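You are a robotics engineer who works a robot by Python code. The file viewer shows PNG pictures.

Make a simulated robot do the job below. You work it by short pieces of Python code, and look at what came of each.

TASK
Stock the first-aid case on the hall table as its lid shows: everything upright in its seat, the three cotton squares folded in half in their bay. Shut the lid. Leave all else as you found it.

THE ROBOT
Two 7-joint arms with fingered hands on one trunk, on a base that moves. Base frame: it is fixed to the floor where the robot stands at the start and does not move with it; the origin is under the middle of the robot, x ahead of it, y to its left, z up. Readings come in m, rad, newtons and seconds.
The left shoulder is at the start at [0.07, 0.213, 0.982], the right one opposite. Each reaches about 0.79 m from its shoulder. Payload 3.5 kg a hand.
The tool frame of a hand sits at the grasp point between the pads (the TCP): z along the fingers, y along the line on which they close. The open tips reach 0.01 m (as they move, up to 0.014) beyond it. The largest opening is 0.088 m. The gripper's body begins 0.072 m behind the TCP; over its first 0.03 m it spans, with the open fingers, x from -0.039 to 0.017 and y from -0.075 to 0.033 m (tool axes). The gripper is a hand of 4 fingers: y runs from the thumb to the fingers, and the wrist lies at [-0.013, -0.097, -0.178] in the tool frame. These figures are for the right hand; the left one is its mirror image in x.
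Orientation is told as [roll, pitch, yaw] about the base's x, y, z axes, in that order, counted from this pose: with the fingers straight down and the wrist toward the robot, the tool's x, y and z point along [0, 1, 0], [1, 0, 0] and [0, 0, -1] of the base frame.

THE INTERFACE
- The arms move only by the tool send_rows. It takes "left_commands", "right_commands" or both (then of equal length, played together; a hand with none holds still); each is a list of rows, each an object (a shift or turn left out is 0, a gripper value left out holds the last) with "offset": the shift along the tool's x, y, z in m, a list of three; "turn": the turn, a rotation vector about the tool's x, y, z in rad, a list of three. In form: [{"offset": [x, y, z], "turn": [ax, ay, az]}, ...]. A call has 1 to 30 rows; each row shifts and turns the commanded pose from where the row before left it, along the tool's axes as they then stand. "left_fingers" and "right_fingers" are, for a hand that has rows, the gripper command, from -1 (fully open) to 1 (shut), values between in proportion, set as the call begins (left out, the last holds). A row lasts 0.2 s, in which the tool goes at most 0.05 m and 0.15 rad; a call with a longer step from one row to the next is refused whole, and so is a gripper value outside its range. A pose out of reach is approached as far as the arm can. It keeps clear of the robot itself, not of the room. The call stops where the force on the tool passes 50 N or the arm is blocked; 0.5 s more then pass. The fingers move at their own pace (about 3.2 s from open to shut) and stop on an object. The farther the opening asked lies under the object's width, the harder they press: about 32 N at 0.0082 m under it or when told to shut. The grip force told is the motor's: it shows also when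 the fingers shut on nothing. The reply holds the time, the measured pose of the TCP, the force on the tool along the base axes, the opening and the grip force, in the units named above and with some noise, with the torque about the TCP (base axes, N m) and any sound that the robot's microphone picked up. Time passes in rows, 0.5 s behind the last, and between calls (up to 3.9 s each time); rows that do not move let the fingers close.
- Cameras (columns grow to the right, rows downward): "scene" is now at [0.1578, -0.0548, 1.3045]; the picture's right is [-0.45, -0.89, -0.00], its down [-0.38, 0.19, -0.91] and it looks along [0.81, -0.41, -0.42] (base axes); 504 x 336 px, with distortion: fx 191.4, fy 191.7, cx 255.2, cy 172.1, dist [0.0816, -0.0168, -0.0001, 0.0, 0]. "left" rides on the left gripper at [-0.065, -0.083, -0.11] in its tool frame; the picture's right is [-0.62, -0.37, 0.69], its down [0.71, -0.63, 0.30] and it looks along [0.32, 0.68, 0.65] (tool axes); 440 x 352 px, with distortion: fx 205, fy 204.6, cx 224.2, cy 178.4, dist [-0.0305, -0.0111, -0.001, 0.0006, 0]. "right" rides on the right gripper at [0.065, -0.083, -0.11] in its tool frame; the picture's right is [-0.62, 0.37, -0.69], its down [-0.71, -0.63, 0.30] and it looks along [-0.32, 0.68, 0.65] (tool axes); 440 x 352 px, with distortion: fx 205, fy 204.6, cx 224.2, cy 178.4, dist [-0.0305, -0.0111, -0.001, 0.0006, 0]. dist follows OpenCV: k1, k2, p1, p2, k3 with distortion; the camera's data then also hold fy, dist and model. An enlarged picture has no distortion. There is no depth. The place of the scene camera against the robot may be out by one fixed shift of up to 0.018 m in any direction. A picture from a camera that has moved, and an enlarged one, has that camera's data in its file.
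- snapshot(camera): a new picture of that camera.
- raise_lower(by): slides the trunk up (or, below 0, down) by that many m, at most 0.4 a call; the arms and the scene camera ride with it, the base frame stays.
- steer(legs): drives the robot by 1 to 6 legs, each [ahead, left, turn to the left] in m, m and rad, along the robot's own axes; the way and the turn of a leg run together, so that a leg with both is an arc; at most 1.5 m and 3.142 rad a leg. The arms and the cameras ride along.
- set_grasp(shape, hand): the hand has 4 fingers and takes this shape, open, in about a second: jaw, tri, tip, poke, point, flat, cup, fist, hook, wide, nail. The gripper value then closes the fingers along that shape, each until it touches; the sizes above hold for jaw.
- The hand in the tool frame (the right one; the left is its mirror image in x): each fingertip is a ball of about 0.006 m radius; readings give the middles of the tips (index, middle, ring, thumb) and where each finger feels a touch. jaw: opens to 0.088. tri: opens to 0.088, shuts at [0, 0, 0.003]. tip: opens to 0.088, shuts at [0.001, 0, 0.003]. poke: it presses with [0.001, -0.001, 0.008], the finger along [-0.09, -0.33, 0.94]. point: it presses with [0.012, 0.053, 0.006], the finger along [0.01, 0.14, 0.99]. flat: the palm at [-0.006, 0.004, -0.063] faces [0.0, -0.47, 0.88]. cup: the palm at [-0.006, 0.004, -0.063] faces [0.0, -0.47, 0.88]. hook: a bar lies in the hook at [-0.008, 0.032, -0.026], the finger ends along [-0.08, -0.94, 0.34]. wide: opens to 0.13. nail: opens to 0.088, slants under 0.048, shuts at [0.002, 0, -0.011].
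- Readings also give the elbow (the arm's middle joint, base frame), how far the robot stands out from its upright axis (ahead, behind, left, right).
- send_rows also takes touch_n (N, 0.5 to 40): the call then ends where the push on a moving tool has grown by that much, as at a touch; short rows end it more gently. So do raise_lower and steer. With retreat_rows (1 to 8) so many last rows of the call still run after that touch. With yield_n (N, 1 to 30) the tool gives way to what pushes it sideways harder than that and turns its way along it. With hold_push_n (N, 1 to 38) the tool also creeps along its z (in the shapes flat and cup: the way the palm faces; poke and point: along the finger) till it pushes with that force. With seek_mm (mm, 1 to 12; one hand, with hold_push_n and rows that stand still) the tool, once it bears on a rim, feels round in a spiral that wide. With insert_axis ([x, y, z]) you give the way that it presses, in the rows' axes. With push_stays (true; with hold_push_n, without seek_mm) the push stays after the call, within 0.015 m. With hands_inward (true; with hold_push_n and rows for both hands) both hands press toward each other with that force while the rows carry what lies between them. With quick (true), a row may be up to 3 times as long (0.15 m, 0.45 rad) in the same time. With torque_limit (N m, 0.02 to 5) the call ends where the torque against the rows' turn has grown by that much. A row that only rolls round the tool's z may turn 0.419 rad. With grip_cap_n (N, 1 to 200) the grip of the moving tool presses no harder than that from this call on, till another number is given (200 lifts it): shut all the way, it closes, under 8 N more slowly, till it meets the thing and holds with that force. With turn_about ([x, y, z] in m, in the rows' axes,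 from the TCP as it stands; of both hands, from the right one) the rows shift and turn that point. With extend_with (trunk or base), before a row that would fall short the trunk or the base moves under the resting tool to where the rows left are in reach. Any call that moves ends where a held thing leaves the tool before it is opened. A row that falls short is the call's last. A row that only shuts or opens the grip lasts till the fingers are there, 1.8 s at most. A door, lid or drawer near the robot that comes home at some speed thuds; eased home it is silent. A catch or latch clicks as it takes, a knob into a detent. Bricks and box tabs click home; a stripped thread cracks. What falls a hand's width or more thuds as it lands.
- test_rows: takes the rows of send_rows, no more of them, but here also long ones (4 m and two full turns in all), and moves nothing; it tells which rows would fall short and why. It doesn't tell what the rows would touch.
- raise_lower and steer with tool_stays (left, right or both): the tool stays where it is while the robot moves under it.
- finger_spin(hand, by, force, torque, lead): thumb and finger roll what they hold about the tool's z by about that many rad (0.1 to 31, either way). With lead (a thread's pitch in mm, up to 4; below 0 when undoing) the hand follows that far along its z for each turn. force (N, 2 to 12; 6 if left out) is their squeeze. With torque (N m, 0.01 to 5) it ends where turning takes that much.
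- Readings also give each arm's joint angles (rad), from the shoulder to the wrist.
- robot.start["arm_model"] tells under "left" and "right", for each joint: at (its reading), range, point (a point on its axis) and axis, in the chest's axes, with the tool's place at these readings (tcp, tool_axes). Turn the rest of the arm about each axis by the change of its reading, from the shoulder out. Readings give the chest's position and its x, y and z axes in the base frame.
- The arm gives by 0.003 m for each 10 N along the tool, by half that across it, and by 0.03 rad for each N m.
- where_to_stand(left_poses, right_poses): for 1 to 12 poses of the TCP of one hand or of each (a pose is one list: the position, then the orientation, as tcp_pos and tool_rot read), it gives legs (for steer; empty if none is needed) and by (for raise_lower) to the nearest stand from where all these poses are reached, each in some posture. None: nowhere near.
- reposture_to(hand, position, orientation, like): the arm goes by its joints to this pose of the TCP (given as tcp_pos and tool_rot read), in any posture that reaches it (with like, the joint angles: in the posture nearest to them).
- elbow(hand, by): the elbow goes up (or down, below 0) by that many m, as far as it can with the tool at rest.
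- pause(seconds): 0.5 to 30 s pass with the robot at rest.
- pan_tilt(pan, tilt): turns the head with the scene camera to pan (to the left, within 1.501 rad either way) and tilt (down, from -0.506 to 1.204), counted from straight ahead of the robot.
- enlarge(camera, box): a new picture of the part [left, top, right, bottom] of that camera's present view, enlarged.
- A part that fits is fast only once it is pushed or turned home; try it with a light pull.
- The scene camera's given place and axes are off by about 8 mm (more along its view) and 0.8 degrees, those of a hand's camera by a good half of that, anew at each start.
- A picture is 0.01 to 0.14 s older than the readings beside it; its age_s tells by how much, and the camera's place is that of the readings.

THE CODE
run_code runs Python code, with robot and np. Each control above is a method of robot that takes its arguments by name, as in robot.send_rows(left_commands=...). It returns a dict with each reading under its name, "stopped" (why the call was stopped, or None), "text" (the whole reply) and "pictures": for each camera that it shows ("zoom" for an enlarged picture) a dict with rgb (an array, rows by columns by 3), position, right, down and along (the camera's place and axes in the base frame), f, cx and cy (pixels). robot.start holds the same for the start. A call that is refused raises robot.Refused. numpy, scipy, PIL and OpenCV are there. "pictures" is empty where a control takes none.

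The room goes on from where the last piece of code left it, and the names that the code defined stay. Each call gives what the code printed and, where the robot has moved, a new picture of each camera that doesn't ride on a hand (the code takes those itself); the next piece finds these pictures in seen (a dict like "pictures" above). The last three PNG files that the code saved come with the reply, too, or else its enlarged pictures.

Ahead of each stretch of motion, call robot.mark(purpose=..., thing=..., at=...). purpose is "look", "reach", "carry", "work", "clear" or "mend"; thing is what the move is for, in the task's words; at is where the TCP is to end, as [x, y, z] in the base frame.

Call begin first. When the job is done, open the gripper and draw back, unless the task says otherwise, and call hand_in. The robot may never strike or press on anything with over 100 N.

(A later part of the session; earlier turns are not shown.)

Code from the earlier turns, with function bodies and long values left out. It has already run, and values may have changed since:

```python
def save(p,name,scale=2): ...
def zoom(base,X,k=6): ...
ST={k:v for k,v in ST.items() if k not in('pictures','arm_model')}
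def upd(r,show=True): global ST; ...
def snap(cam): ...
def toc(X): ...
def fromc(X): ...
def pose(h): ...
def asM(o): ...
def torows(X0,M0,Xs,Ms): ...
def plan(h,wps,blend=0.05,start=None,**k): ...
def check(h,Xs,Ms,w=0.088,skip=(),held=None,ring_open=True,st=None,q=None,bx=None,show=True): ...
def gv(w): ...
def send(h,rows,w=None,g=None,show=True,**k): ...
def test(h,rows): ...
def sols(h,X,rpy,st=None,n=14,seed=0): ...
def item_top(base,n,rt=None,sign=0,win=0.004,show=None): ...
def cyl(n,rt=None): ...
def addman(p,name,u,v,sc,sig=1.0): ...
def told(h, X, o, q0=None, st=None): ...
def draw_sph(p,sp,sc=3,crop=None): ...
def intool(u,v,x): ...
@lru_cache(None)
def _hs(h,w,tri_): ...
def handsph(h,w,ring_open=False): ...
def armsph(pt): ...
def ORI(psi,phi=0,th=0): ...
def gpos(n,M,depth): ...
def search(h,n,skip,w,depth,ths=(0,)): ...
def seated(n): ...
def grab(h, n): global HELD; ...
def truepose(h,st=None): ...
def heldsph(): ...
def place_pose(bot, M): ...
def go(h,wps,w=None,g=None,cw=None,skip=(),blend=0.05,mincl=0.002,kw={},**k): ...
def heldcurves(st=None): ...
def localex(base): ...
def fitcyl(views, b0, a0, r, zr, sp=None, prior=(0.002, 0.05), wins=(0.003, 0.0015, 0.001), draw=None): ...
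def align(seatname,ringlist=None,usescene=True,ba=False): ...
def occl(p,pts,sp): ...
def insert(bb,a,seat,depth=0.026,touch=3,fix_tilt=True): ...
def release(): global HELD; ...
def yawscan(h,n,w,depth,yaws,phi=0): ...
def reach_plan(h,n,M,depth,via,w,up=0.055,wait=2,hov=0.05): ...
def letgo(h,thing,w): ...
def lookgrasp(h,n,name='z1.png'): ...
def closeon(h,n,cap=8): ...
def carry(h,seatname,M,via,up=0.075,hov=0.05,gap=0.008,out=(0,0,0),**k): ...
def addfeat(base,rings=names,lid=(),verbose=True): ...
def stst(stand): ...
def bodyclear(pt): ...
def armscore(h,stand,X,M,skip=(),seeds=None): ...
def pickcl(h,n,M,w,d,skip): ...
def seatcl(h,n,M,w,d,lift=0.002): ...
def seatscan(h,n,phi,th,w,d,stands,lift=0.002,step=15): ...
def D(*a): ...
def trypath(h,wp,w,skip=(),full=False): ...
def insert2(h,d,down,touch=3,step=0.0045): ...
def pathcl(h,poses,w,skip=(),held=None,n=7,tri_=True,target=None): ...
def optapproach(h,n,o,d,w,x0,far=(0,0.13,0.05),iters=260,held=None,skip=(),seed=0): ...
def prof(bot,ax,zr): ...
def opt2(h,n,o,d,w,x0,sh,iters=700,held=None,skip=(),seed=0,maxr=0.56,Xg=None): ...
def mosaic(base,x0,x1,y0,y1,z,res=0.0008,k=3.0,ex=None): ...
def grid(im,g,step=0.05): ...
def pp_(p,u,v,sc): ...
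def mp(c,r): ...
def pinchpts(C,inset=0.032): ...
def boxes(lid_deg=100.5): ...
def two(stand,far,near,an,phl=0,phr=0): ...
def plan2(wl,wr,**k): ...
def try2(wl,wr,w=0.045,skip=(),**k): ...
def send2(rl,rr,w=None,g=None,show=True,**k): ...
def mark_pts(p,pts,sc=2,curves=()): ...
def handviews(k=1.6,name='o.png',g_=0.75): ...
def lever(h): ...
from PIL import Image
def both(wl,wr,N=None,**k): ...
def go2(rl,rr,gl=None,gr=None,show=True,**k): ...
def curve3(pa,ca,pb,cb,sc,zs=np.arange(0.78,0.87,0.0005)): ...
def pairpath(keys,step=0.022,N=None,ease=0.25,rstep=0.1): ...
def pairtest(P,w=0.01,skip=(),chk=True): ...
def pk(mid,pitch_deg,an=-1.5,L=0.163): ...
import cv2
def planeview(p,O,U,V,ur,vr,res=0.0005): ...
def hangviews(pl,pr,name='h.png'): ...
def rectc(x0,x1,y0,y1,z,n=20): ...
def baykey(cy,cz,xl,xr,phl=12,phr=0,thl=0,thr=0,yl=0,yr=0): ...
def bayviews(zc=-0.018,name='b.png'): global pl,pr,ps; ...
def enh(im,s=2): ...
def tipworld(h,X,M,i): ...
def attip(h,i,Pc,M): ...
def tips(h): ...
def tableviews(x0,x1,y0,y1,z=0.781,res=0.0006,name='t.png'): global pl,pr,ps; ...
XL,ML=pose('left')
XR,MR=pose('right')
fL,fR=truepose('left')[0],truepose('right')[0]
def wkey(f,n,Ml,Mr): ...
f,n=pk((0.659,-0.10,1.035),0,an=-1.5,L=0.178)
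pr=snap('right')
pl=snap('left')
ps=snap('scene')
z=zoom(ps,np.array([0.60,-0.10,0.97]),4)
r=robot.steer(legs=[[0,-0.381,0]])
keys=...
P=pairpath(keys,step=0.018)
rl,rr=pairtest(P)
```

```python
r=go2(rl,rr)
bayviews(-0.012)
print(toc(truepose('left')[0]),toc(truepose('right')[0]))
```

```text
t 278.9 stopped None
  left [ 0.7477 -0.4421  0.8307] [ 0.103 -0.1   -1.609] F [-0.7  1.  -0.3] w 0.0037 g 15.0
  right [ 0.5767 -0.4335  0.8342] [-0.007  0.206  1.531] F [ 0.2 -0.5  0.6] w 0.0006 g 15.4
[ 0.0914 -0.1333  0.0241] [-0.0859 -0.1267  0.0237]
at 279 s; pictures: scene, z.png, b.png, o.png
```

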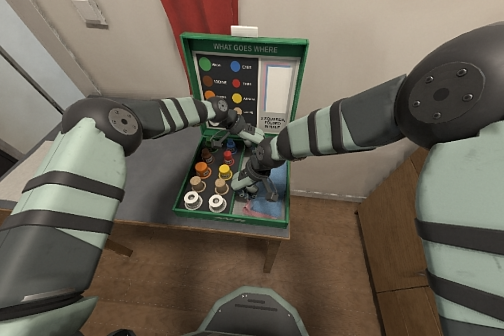

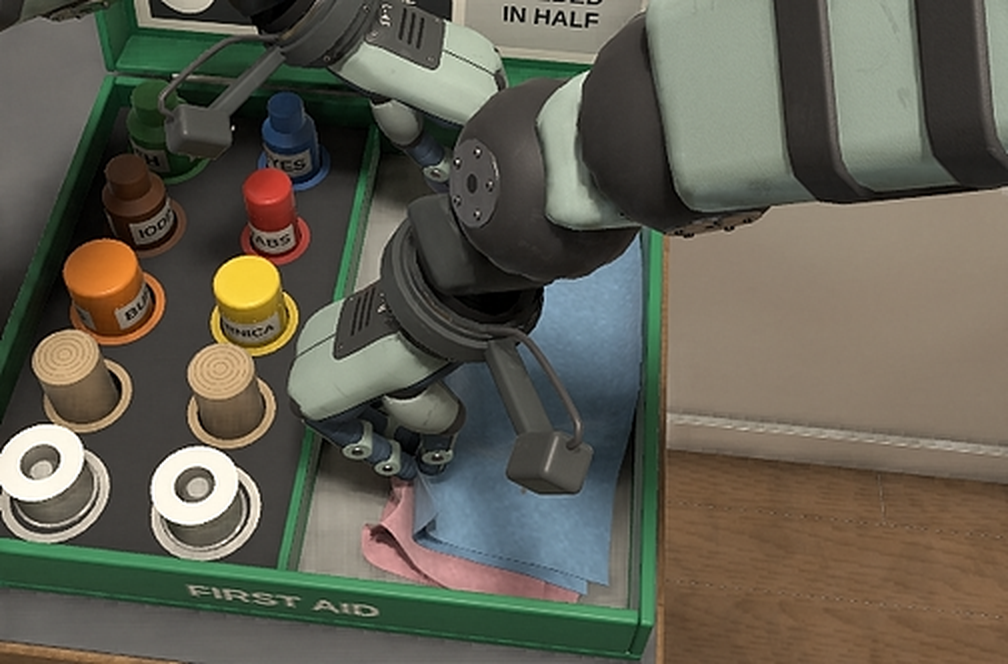

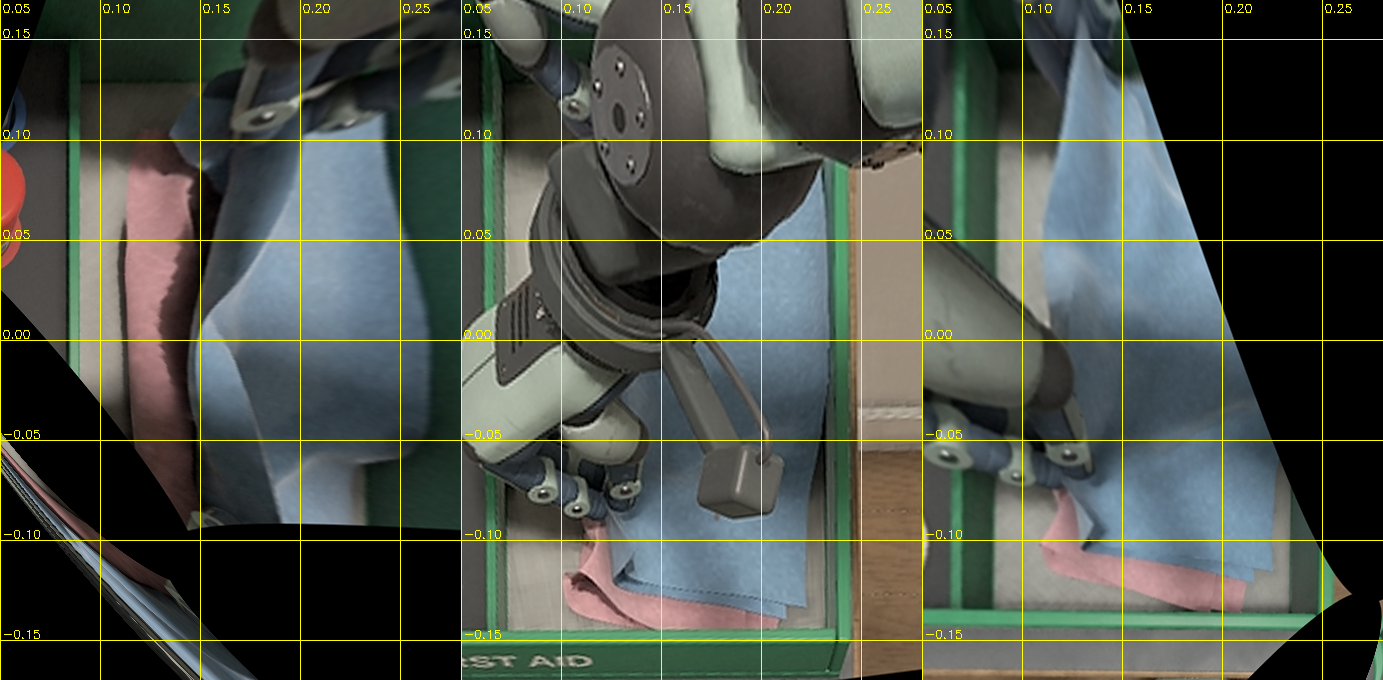

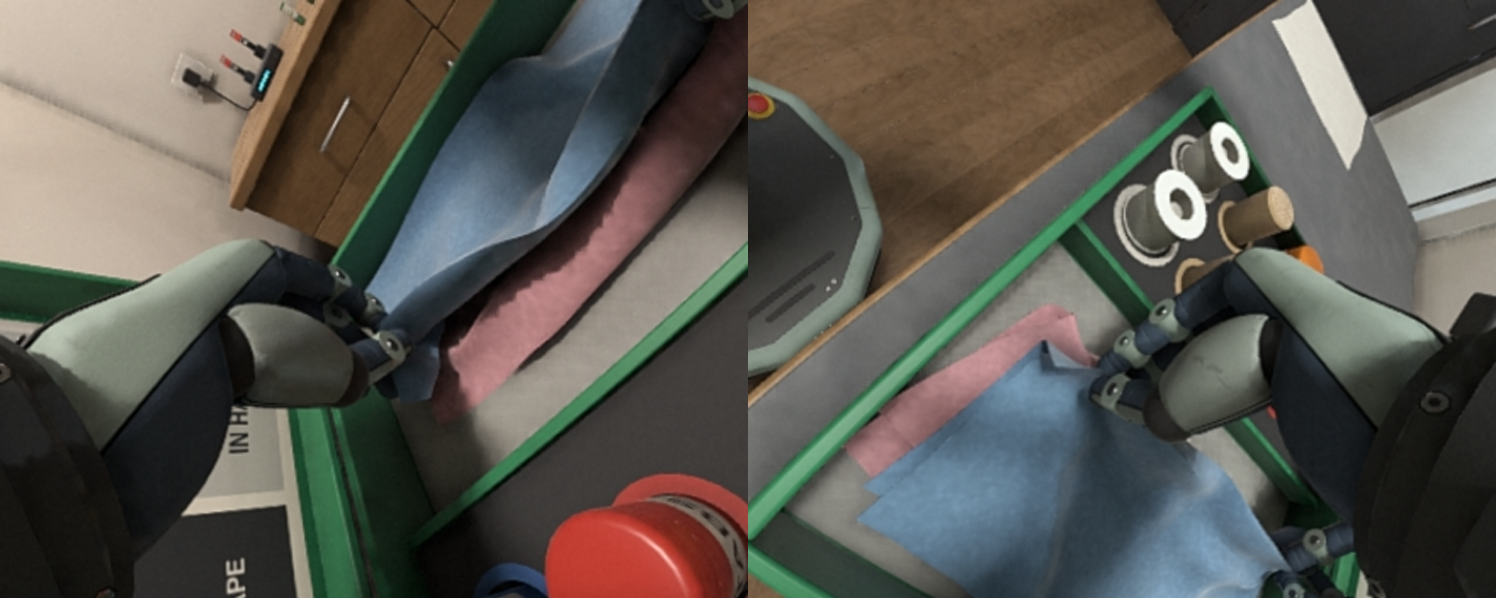

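```python
keys=[baykey(-0.120,0.014,0.094,-0.087,phl=6,thl=-6,thr=11,yl=0.007,yr=0.009),baykey(-0.109,0.004,0.095,-0.088,phl=6,thl=-5,thr=9,yl=0.008,yr=0.006)]
P=pairpath(keys,N=7); rl,rr=pairtest(P,w=0.005)
```

```text
rows 7 spacing [0.1716 0.1726 0.1747 0.1763 0.1766] max step 0.007
['every row is in reach']
7 rows; ik err 0.0 q [ 1.78  0.19  0.44  0.94 -0.4  -0.82 -1.43] elbow [ 0.51 -0.22  1.12] [('foam', 0, 6), ('floor', 13, 6), ('eyescap', 21, 6), ('eyes', 21, 6), ('table', 21, 6), ('tabs', 24, 6)]
7 rows; ik err 0.0 q [ 2.08 -0.01  0.74  1.69  0.19 -0.29 -1.25] elbow [ 0.48 -0.67  1.21] [('foam', 6, 6), ('tape2', 14, 6), ('crepe2', 14, 6), ('floor', 17, 6), ('table', 25, 6), ('arnica', 45, 6)]
at 279 s; pictures: scene
```

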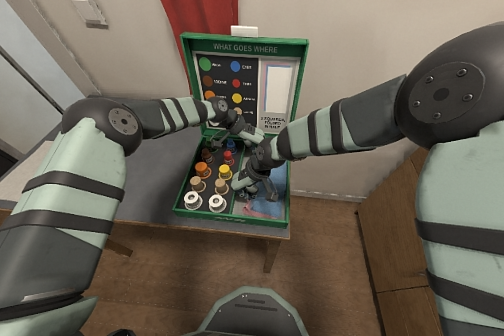

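```python
keys=[baykey(-0.121,0.015,0.094,-0.087,phl=6,thl=-5,thr=11,yl=0.005,yr=0.009),baykey(-0.110,0.006,0.095,-0.088,phl=6,thl=-3,thr=8,yl=0.005,yr=0.006)]
P=pairpath(keys,N=7); rl,rr=pairtest(P,w=0.005)
robot.mark(purpose='carry',thing='blue cotton square',at=[float(v) for v in keys[-1][2]])
r=go2(rl,rr)
bayviews(-0.012)
print(toc(truepose('left')[0]),toc(truepose('right')[0]))
```

```text
rows 7 spacing [0.1716 0.1727 0.1747 0.1763 0.1765] max step 0.006
['every row is in reach']
7 rows; ik err 0.0 q [ 1.8   0.17  0.42  0.96 -0.37 -0.81 -1.42] elbow [ 0.51 -0.23  1.12] [('foam', 5, 6), ('floor', 16, 6), ('table', 24, 6), ('eyes', 26, 6), ('eyescap', 26, 6), ('tabs', 29, 6)]
7 rows; ik err 0.0 q [ 2.08  0.    0.74  1.7   0.18 -0.29 -1.26] elbow [ 0.48 -0.67  1.21] [('foam', 8, 6), ('tape2', 16, 6), ('crepe2', 16, 6), ('floor', 19, 6), ('table', 27, 6), ('cF', 47, 6)]
t 280.8 stopped None
  left [ 0.7527 -0.4144  0.8127] [ 0.101 -0.054 -1.6  ] F [-0.8  0.5 -0.2] w 0.0037 g 14.5
  right [ 0.5763 -0.411   0.8167] [0.    0.145 1.531] F [ 0.1 -0.9  0. ] w 0.0006 g 14.8
[ 0.0957 -0.1055  0.0061] [-0.0873 -0.104   0.0064]
at 281 s; pictures: scene, z.png, b.png, o.png
```

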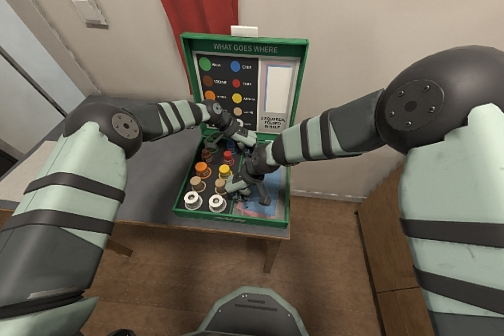

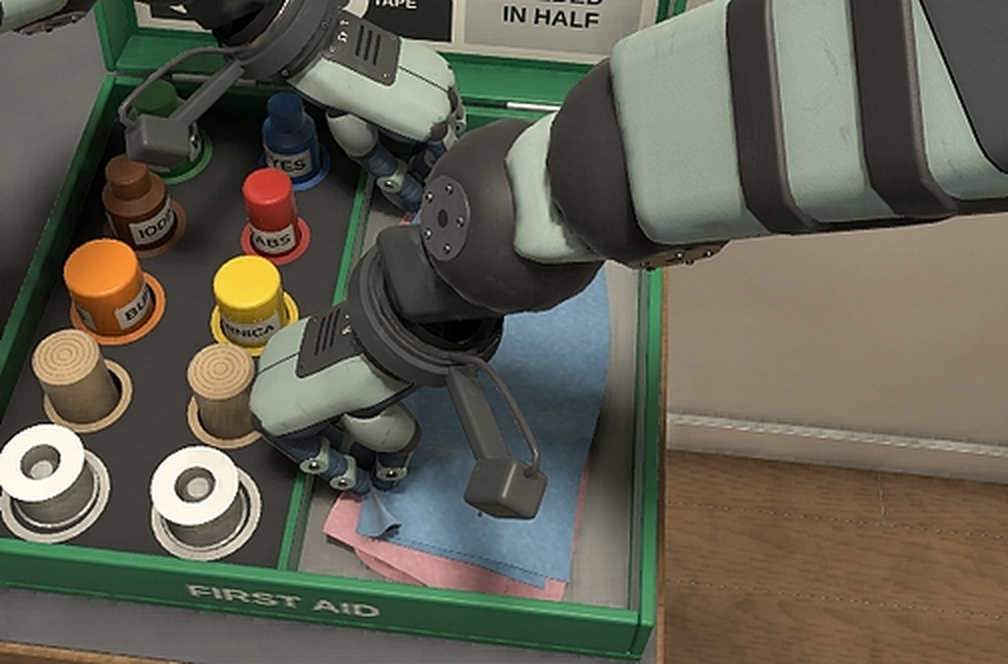

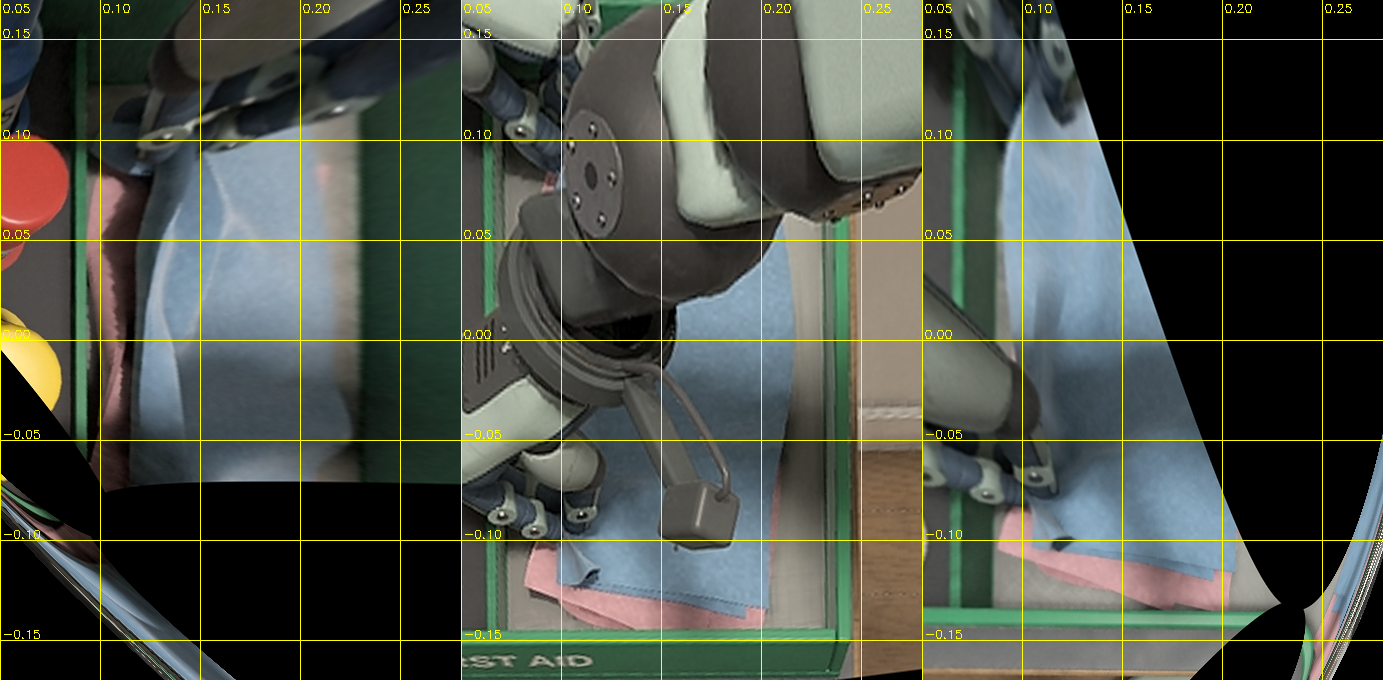

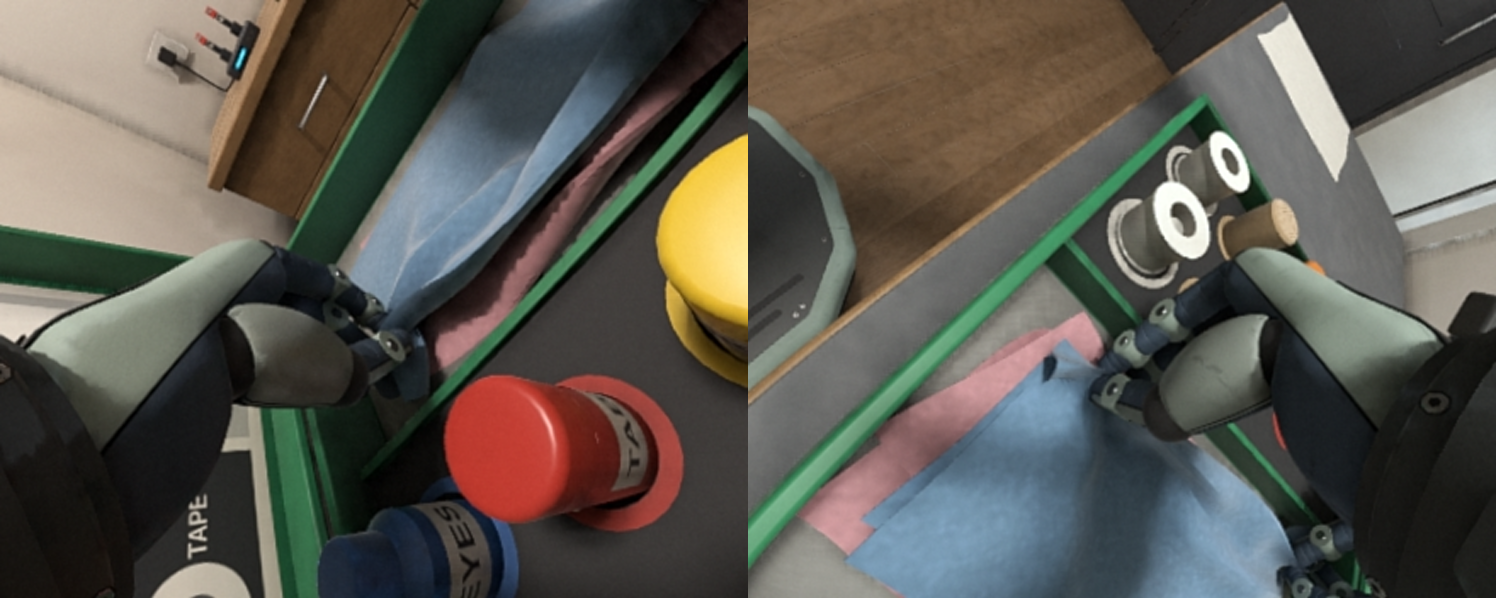

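```python
def dual(z,name,s=1.6): Image.fromarray(np.hstack([cv2.resize(z['rgb'],None,fx=s,fy=s,interpolation=cv2.INTER_CUBIC),enh(z['rgb'],s)])).save(name)
dual(zoom(ps,fromc([-0.11,-0.16,-0.012]),7),'z2.png')
z1=robot.enlarge(camera='right',box=[15,160,255,352])['pictures']['zoom']; dual(z1,'z1.png',1.8)
z4=robot.enlarge(camera='left',box=[170,60,380,260])['pictures']['zoom']; dual(z4,'z4.png',1.8)
```

```text
at 281 s; pictures: z2.png, z1.png, z4.png
```

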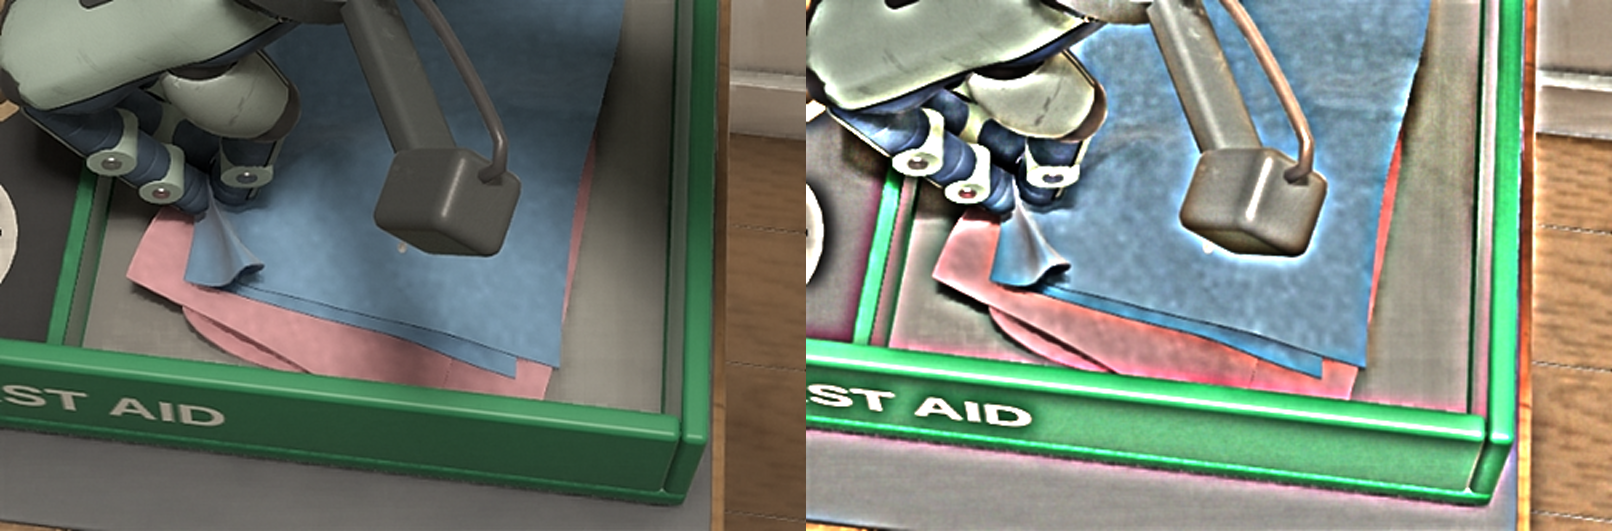

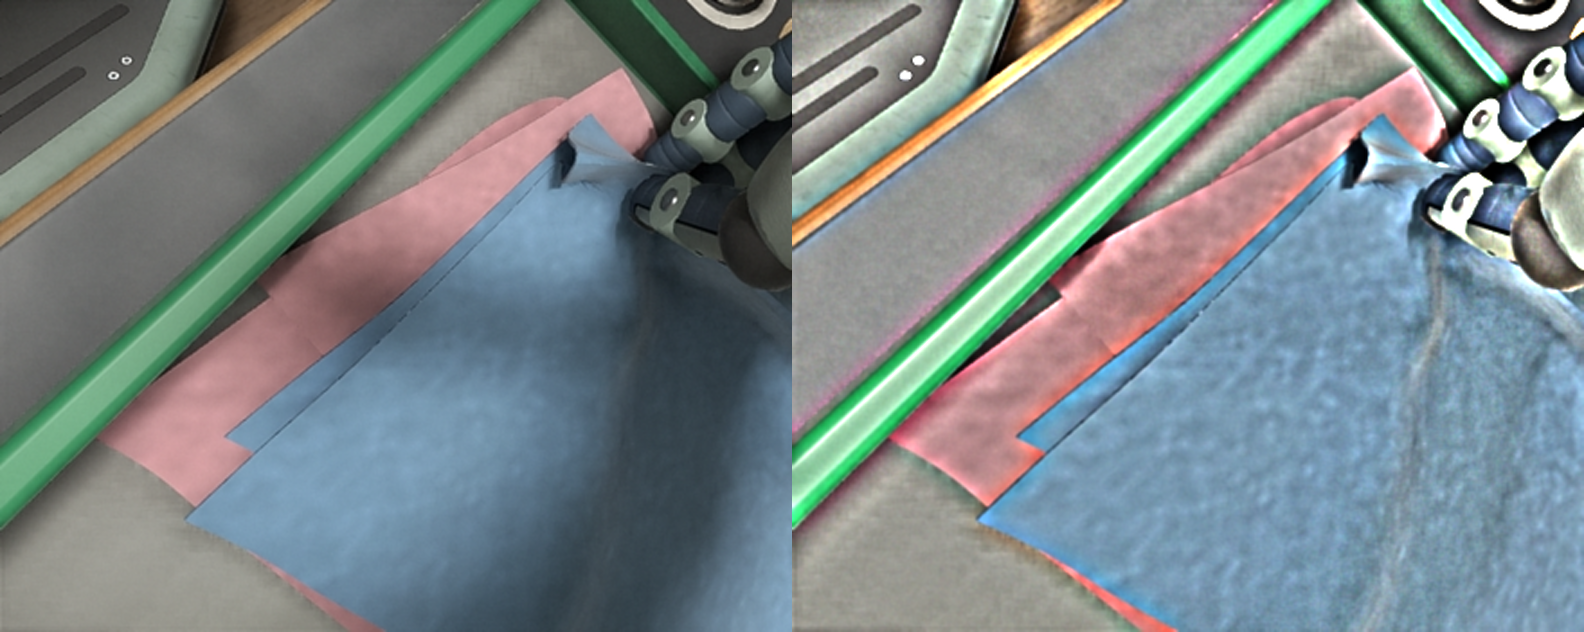

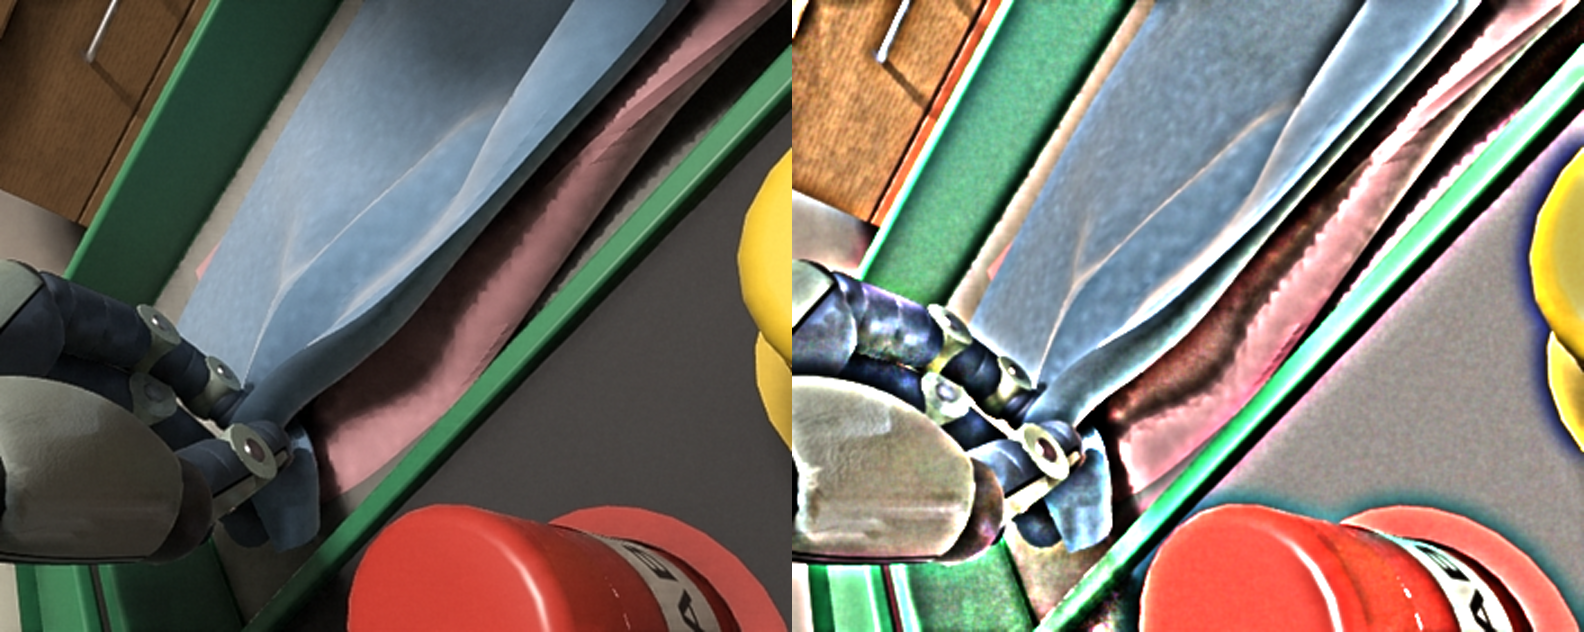

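```python
XL,ML=pose('left'); XR,MR=pose('right')
robot.mark(purpose='clear',thing='blue cotton square',at=[float(v) for v in XR+[0,-0.02,0.09]])
P=pairpath([(XL+[0,-0.003,0.003],ML,XR+[0,-0.004,0.003],MR)],N=5,ease=0.1); rl,rr=pairtest(P,w=0.024)
r=go2(rl,rr,gl=gv(0.024),gr=gv(0.024))
print(ST['left_fingertips'],ST['right_fingertips'])
bayviews(-0.012)
```

```text
rows 5 spacing [0.1765 0.1765 0.1765 0.1765 0.1765] max step 0.001
['every row is in reach']
5 rows; ik err 0.0 q [ 1.81  0.16  0.42  0.96 -0.38 -0.8  -1.41] elbow [ 0.51 -0.23  1.12] [('foam', -1, 0), ('floor', 16, 0), ('eyes', 23, 0), ('table', 24, 0), ('eyescap', 26, 0), ('tabs', 28, 0)]
5 rows; ik err 0.0 q [ 2.12 -0.02  0.68  1.71  0.1  -0.3  -1.22] elbow [ 0.48 -0.67  1.22] [('foam', 2, 0), ('crepe2', 14, 0), ('tape2', 15, 0), ('floor', 19, 0), ('table', 27, 0), ('arnica', 47, 0)]
t 282.3 stopped None
  left [ 0.7527 -0.4168  0.816 ] [ 0.101 -0.054 -1.6  ] F [-0.9  0.2 -0.5] w 0.0264 g 0.2
  right [ 0.576  -0.4154  0.8215] [-0.002  0.14   1.529] F [ 0.3 -2.8  4.6] w 0.0264 g 0.1
[[-0.005, 0.0179, 0.0028], [0.0097, 0.019, 0.0028], [0.0231, 0.0181, -0.0002], [0.0001, -0.0187, 0.0022]] [[0.005, 0.018, 0.0033], [-0.0088, 0.0213, 0.0028], [-0.0227, 0.0184, -0.0003], [-0.0001, -0.0192, 0.002]]
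at 283 s; pictures: scene, z.png, b.png, o.png
```

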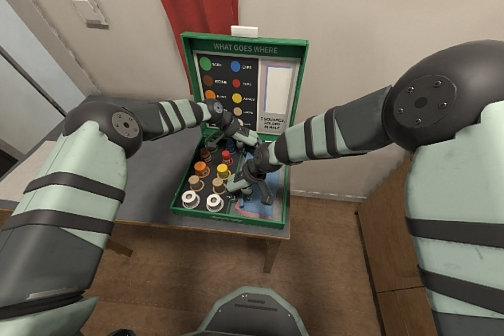

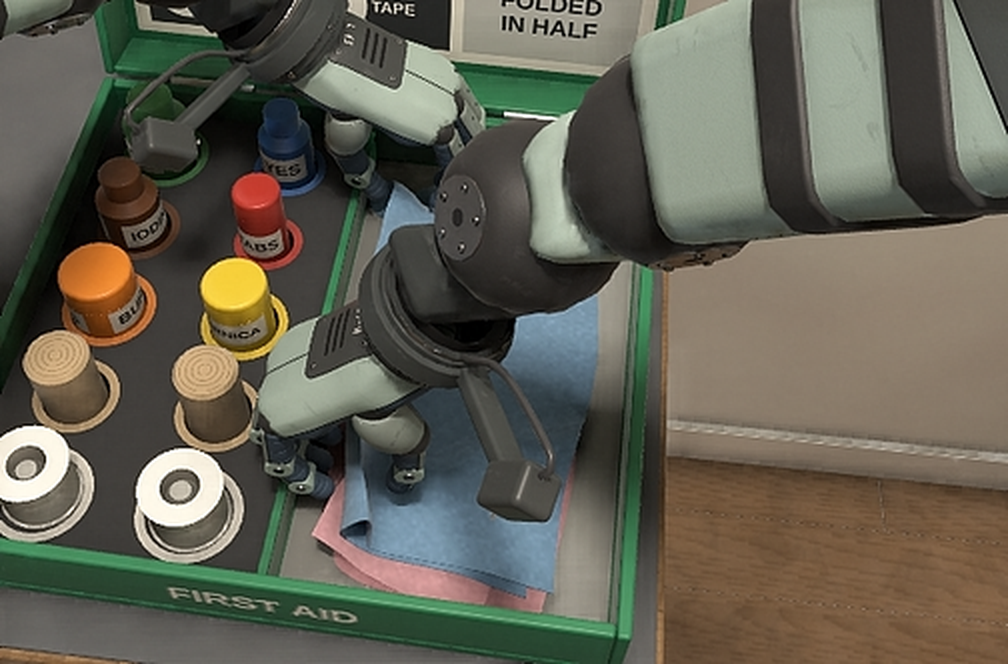

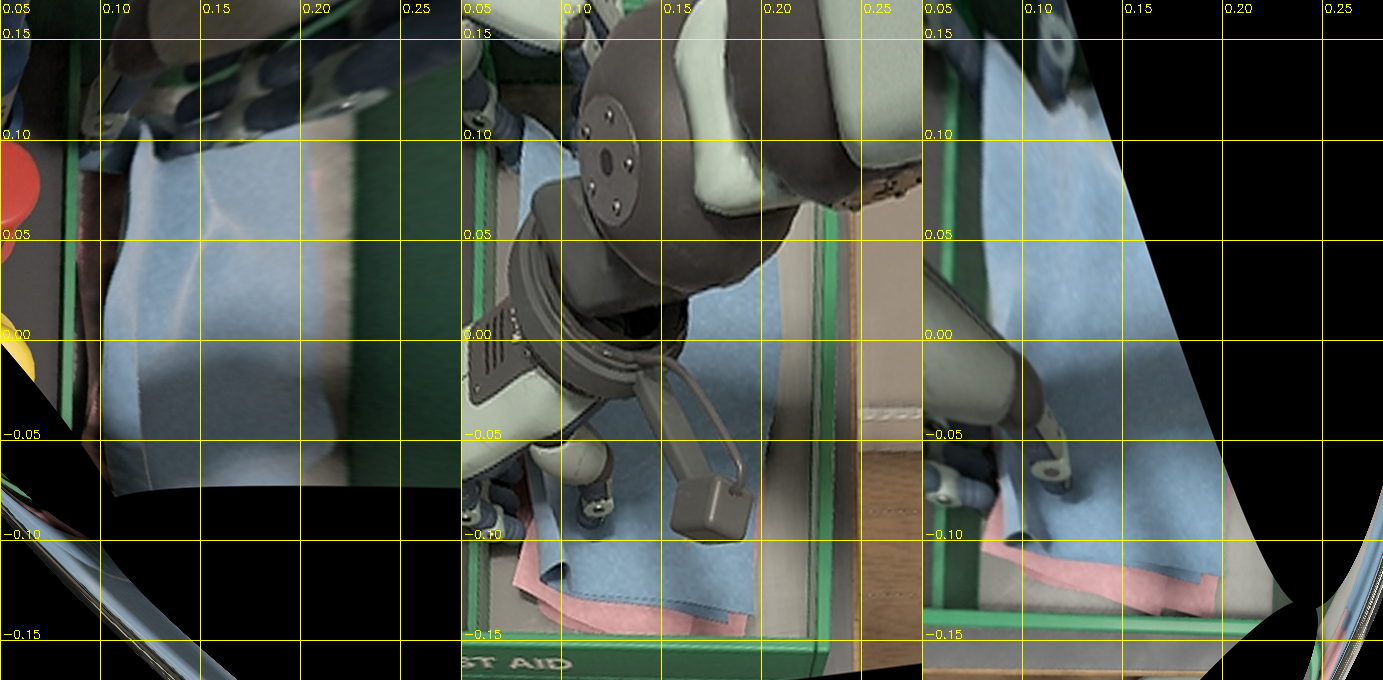

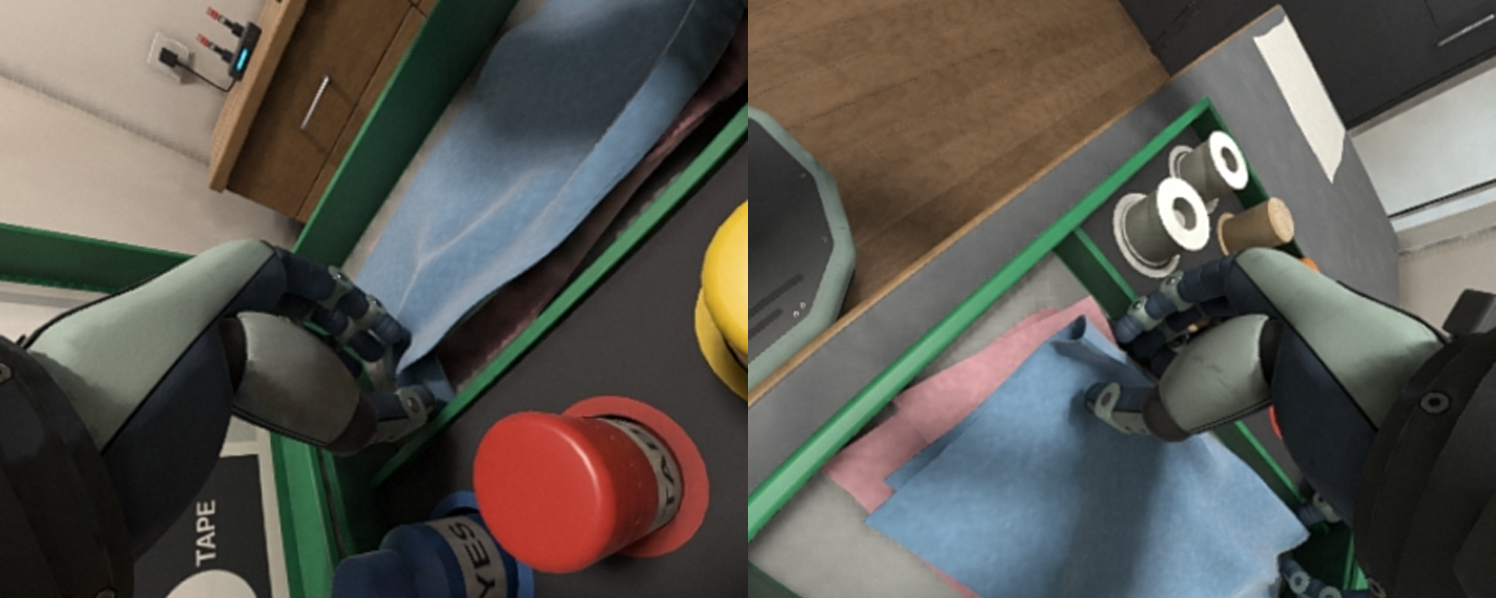

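```python
XL,ML=pose('left'); XR,MR=pose('right')
dy=0.69
Ml=D(-93,4,-0.8); Mr=D(87,0,-1.1)
a=told('left',[0.742,0.241-dy,0.905],Ml); b=told('right',[0.556,0.252-dy,0.905],Mr)
keys=[(XL+[0,-0.004,0.03],ML,XR+[0,-0.006,0.03],MR),(a[0],a[1],b[0],b[1])]
P=pairpath(keys,step=0.02); rl,rr=pairtest(P,w=0.05)
robot.mark(purpose='clear',thing='blue cotton square',at=[float(v) for v in b[0]])
r=go2(rl[:3],rr[:3],show=False); r=go2(rl[3:],rr[3:],gl=gv(0.07),gr=gv(0.07))
bayviews(-0.012)
```

```text
rows 7 spacing [0.1768 0.1768 0.1775 0.1802 0.1808] max step 0.018
['every row is in reach']
7 rows; ik err 0.0 q [ 2.    0.11  0.47  1.02 -0.31 -0.92 -1.3 ] elbow [ 0.49 -0.25  1.18] [('foam', 1, 0), ('eyes', 19, 0), ('floor', 24, 0), ('eyescap', 24, 0), ('tabs', 28, 0), ('table', 31, 0)]
7 rows; ik err 0.0 q [ 2.31  0.24  0.73  1.94  0.06 -0.31 -1.22] elbow [ 0.45 -0.74  1.26] [('foam', 4, 0), ('tape2', 16, 0), ('crepe2', 17, 0), ('floor', 26, 0), ('table', 34, 0), ('cF', 49, 0)]
t 287.0 stopped None
  left [ 0.7411 -0.4486  0.902 ] [ 0.065 -0.018 -1.628] F [-0.4  0.2 -0.5] w 0.0679 g 0.1
  right [ 0.5607 -0.4401  0.9051] [ 0.    -0.014  1.508] F [ 0.1 -0.4 -0.2] w 0.0707 g 0.0
at 287 s; pictures: scene, z.png, b.png, o.png
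```

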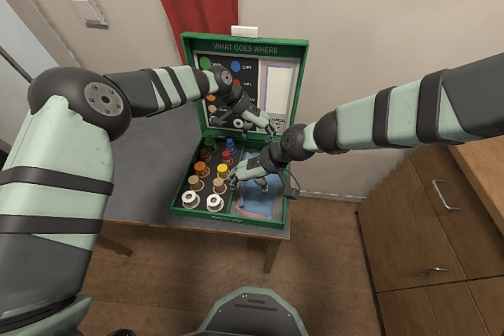

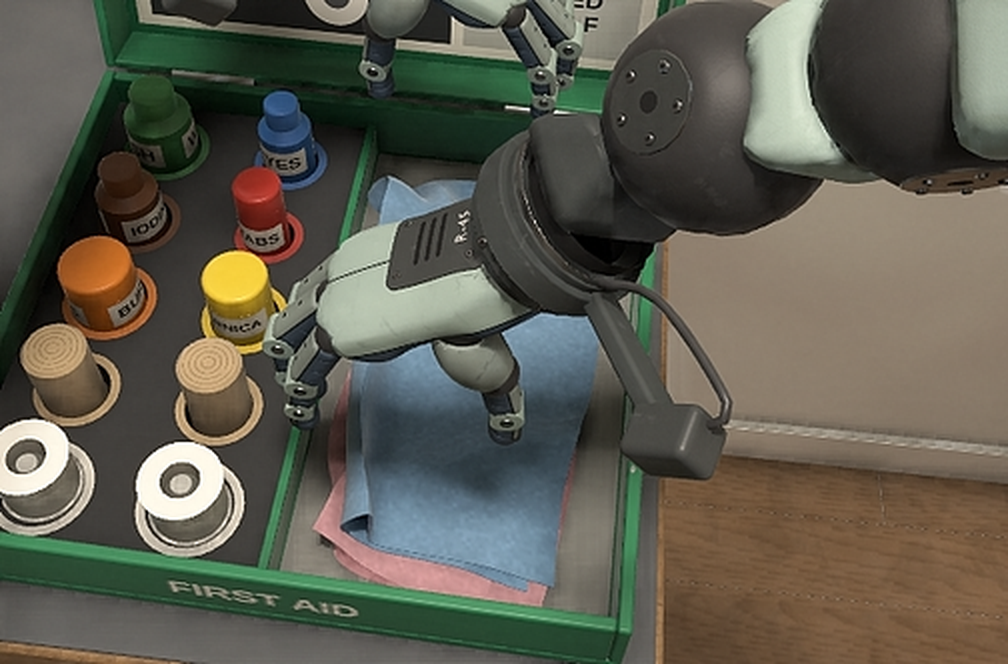

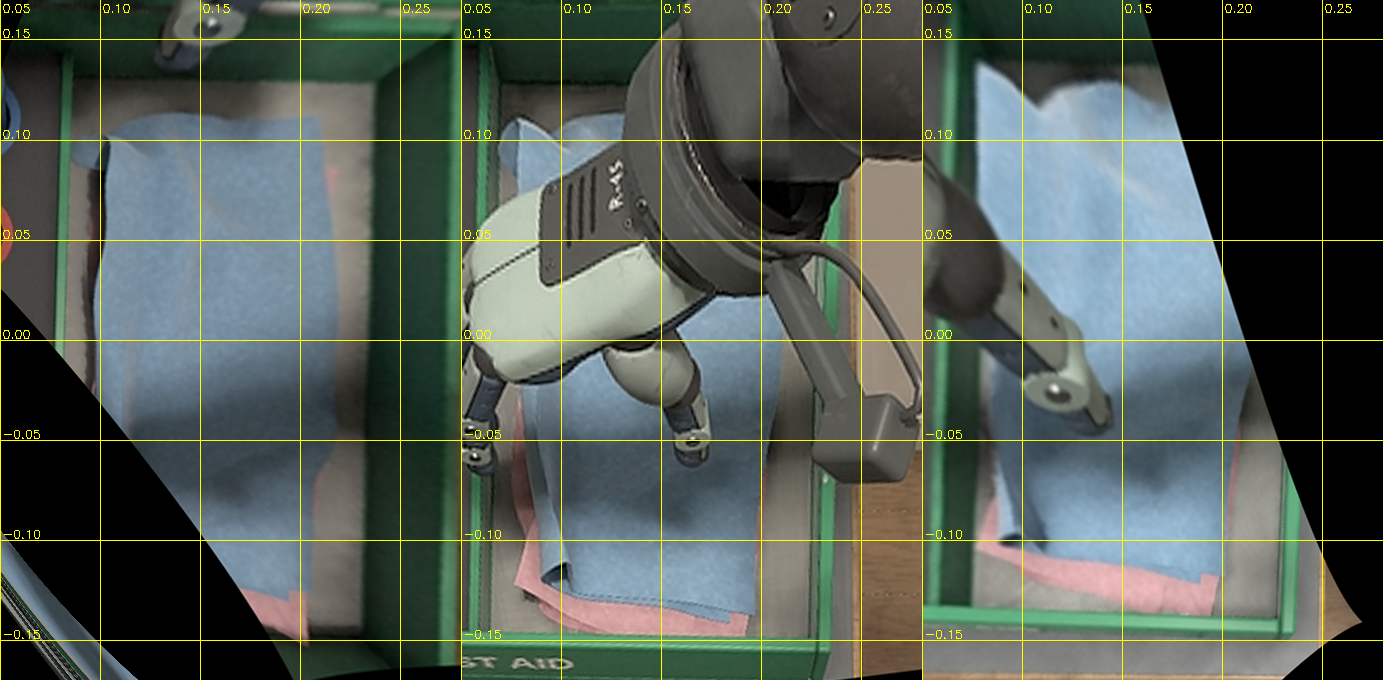

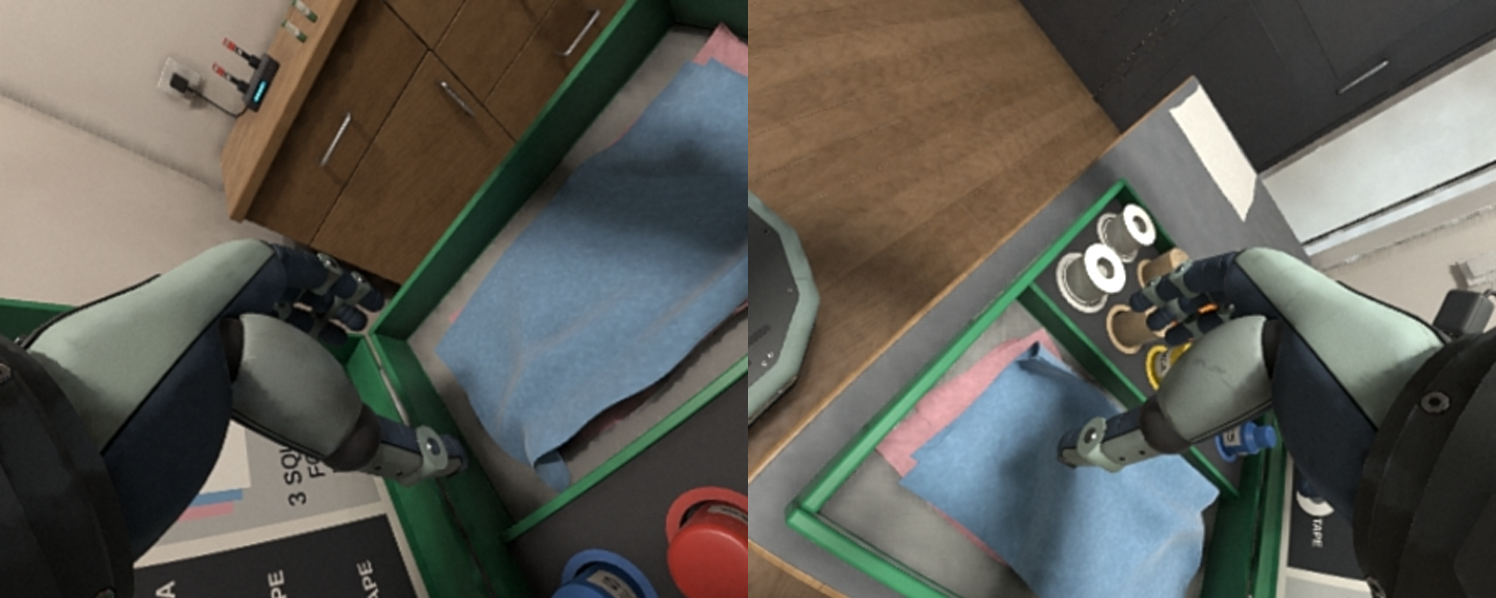

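```python
z4=robot.enlarge(camera='left',box=[235,150,415,300])['pictures']['zoom']; dual(z4,'z4.png',1.8)
z1=robot.enlarge(camera='right',box=[170,235,300,340])['pictures']['zoom']; dual(z1,'z1.png',1.8)
dual(zoom(ps,fromc([0.10,-0.12,-0.012]),9),'z2.png')
```

```text
at 287 s; pictures: z4.png, z1.png, z2.png
```

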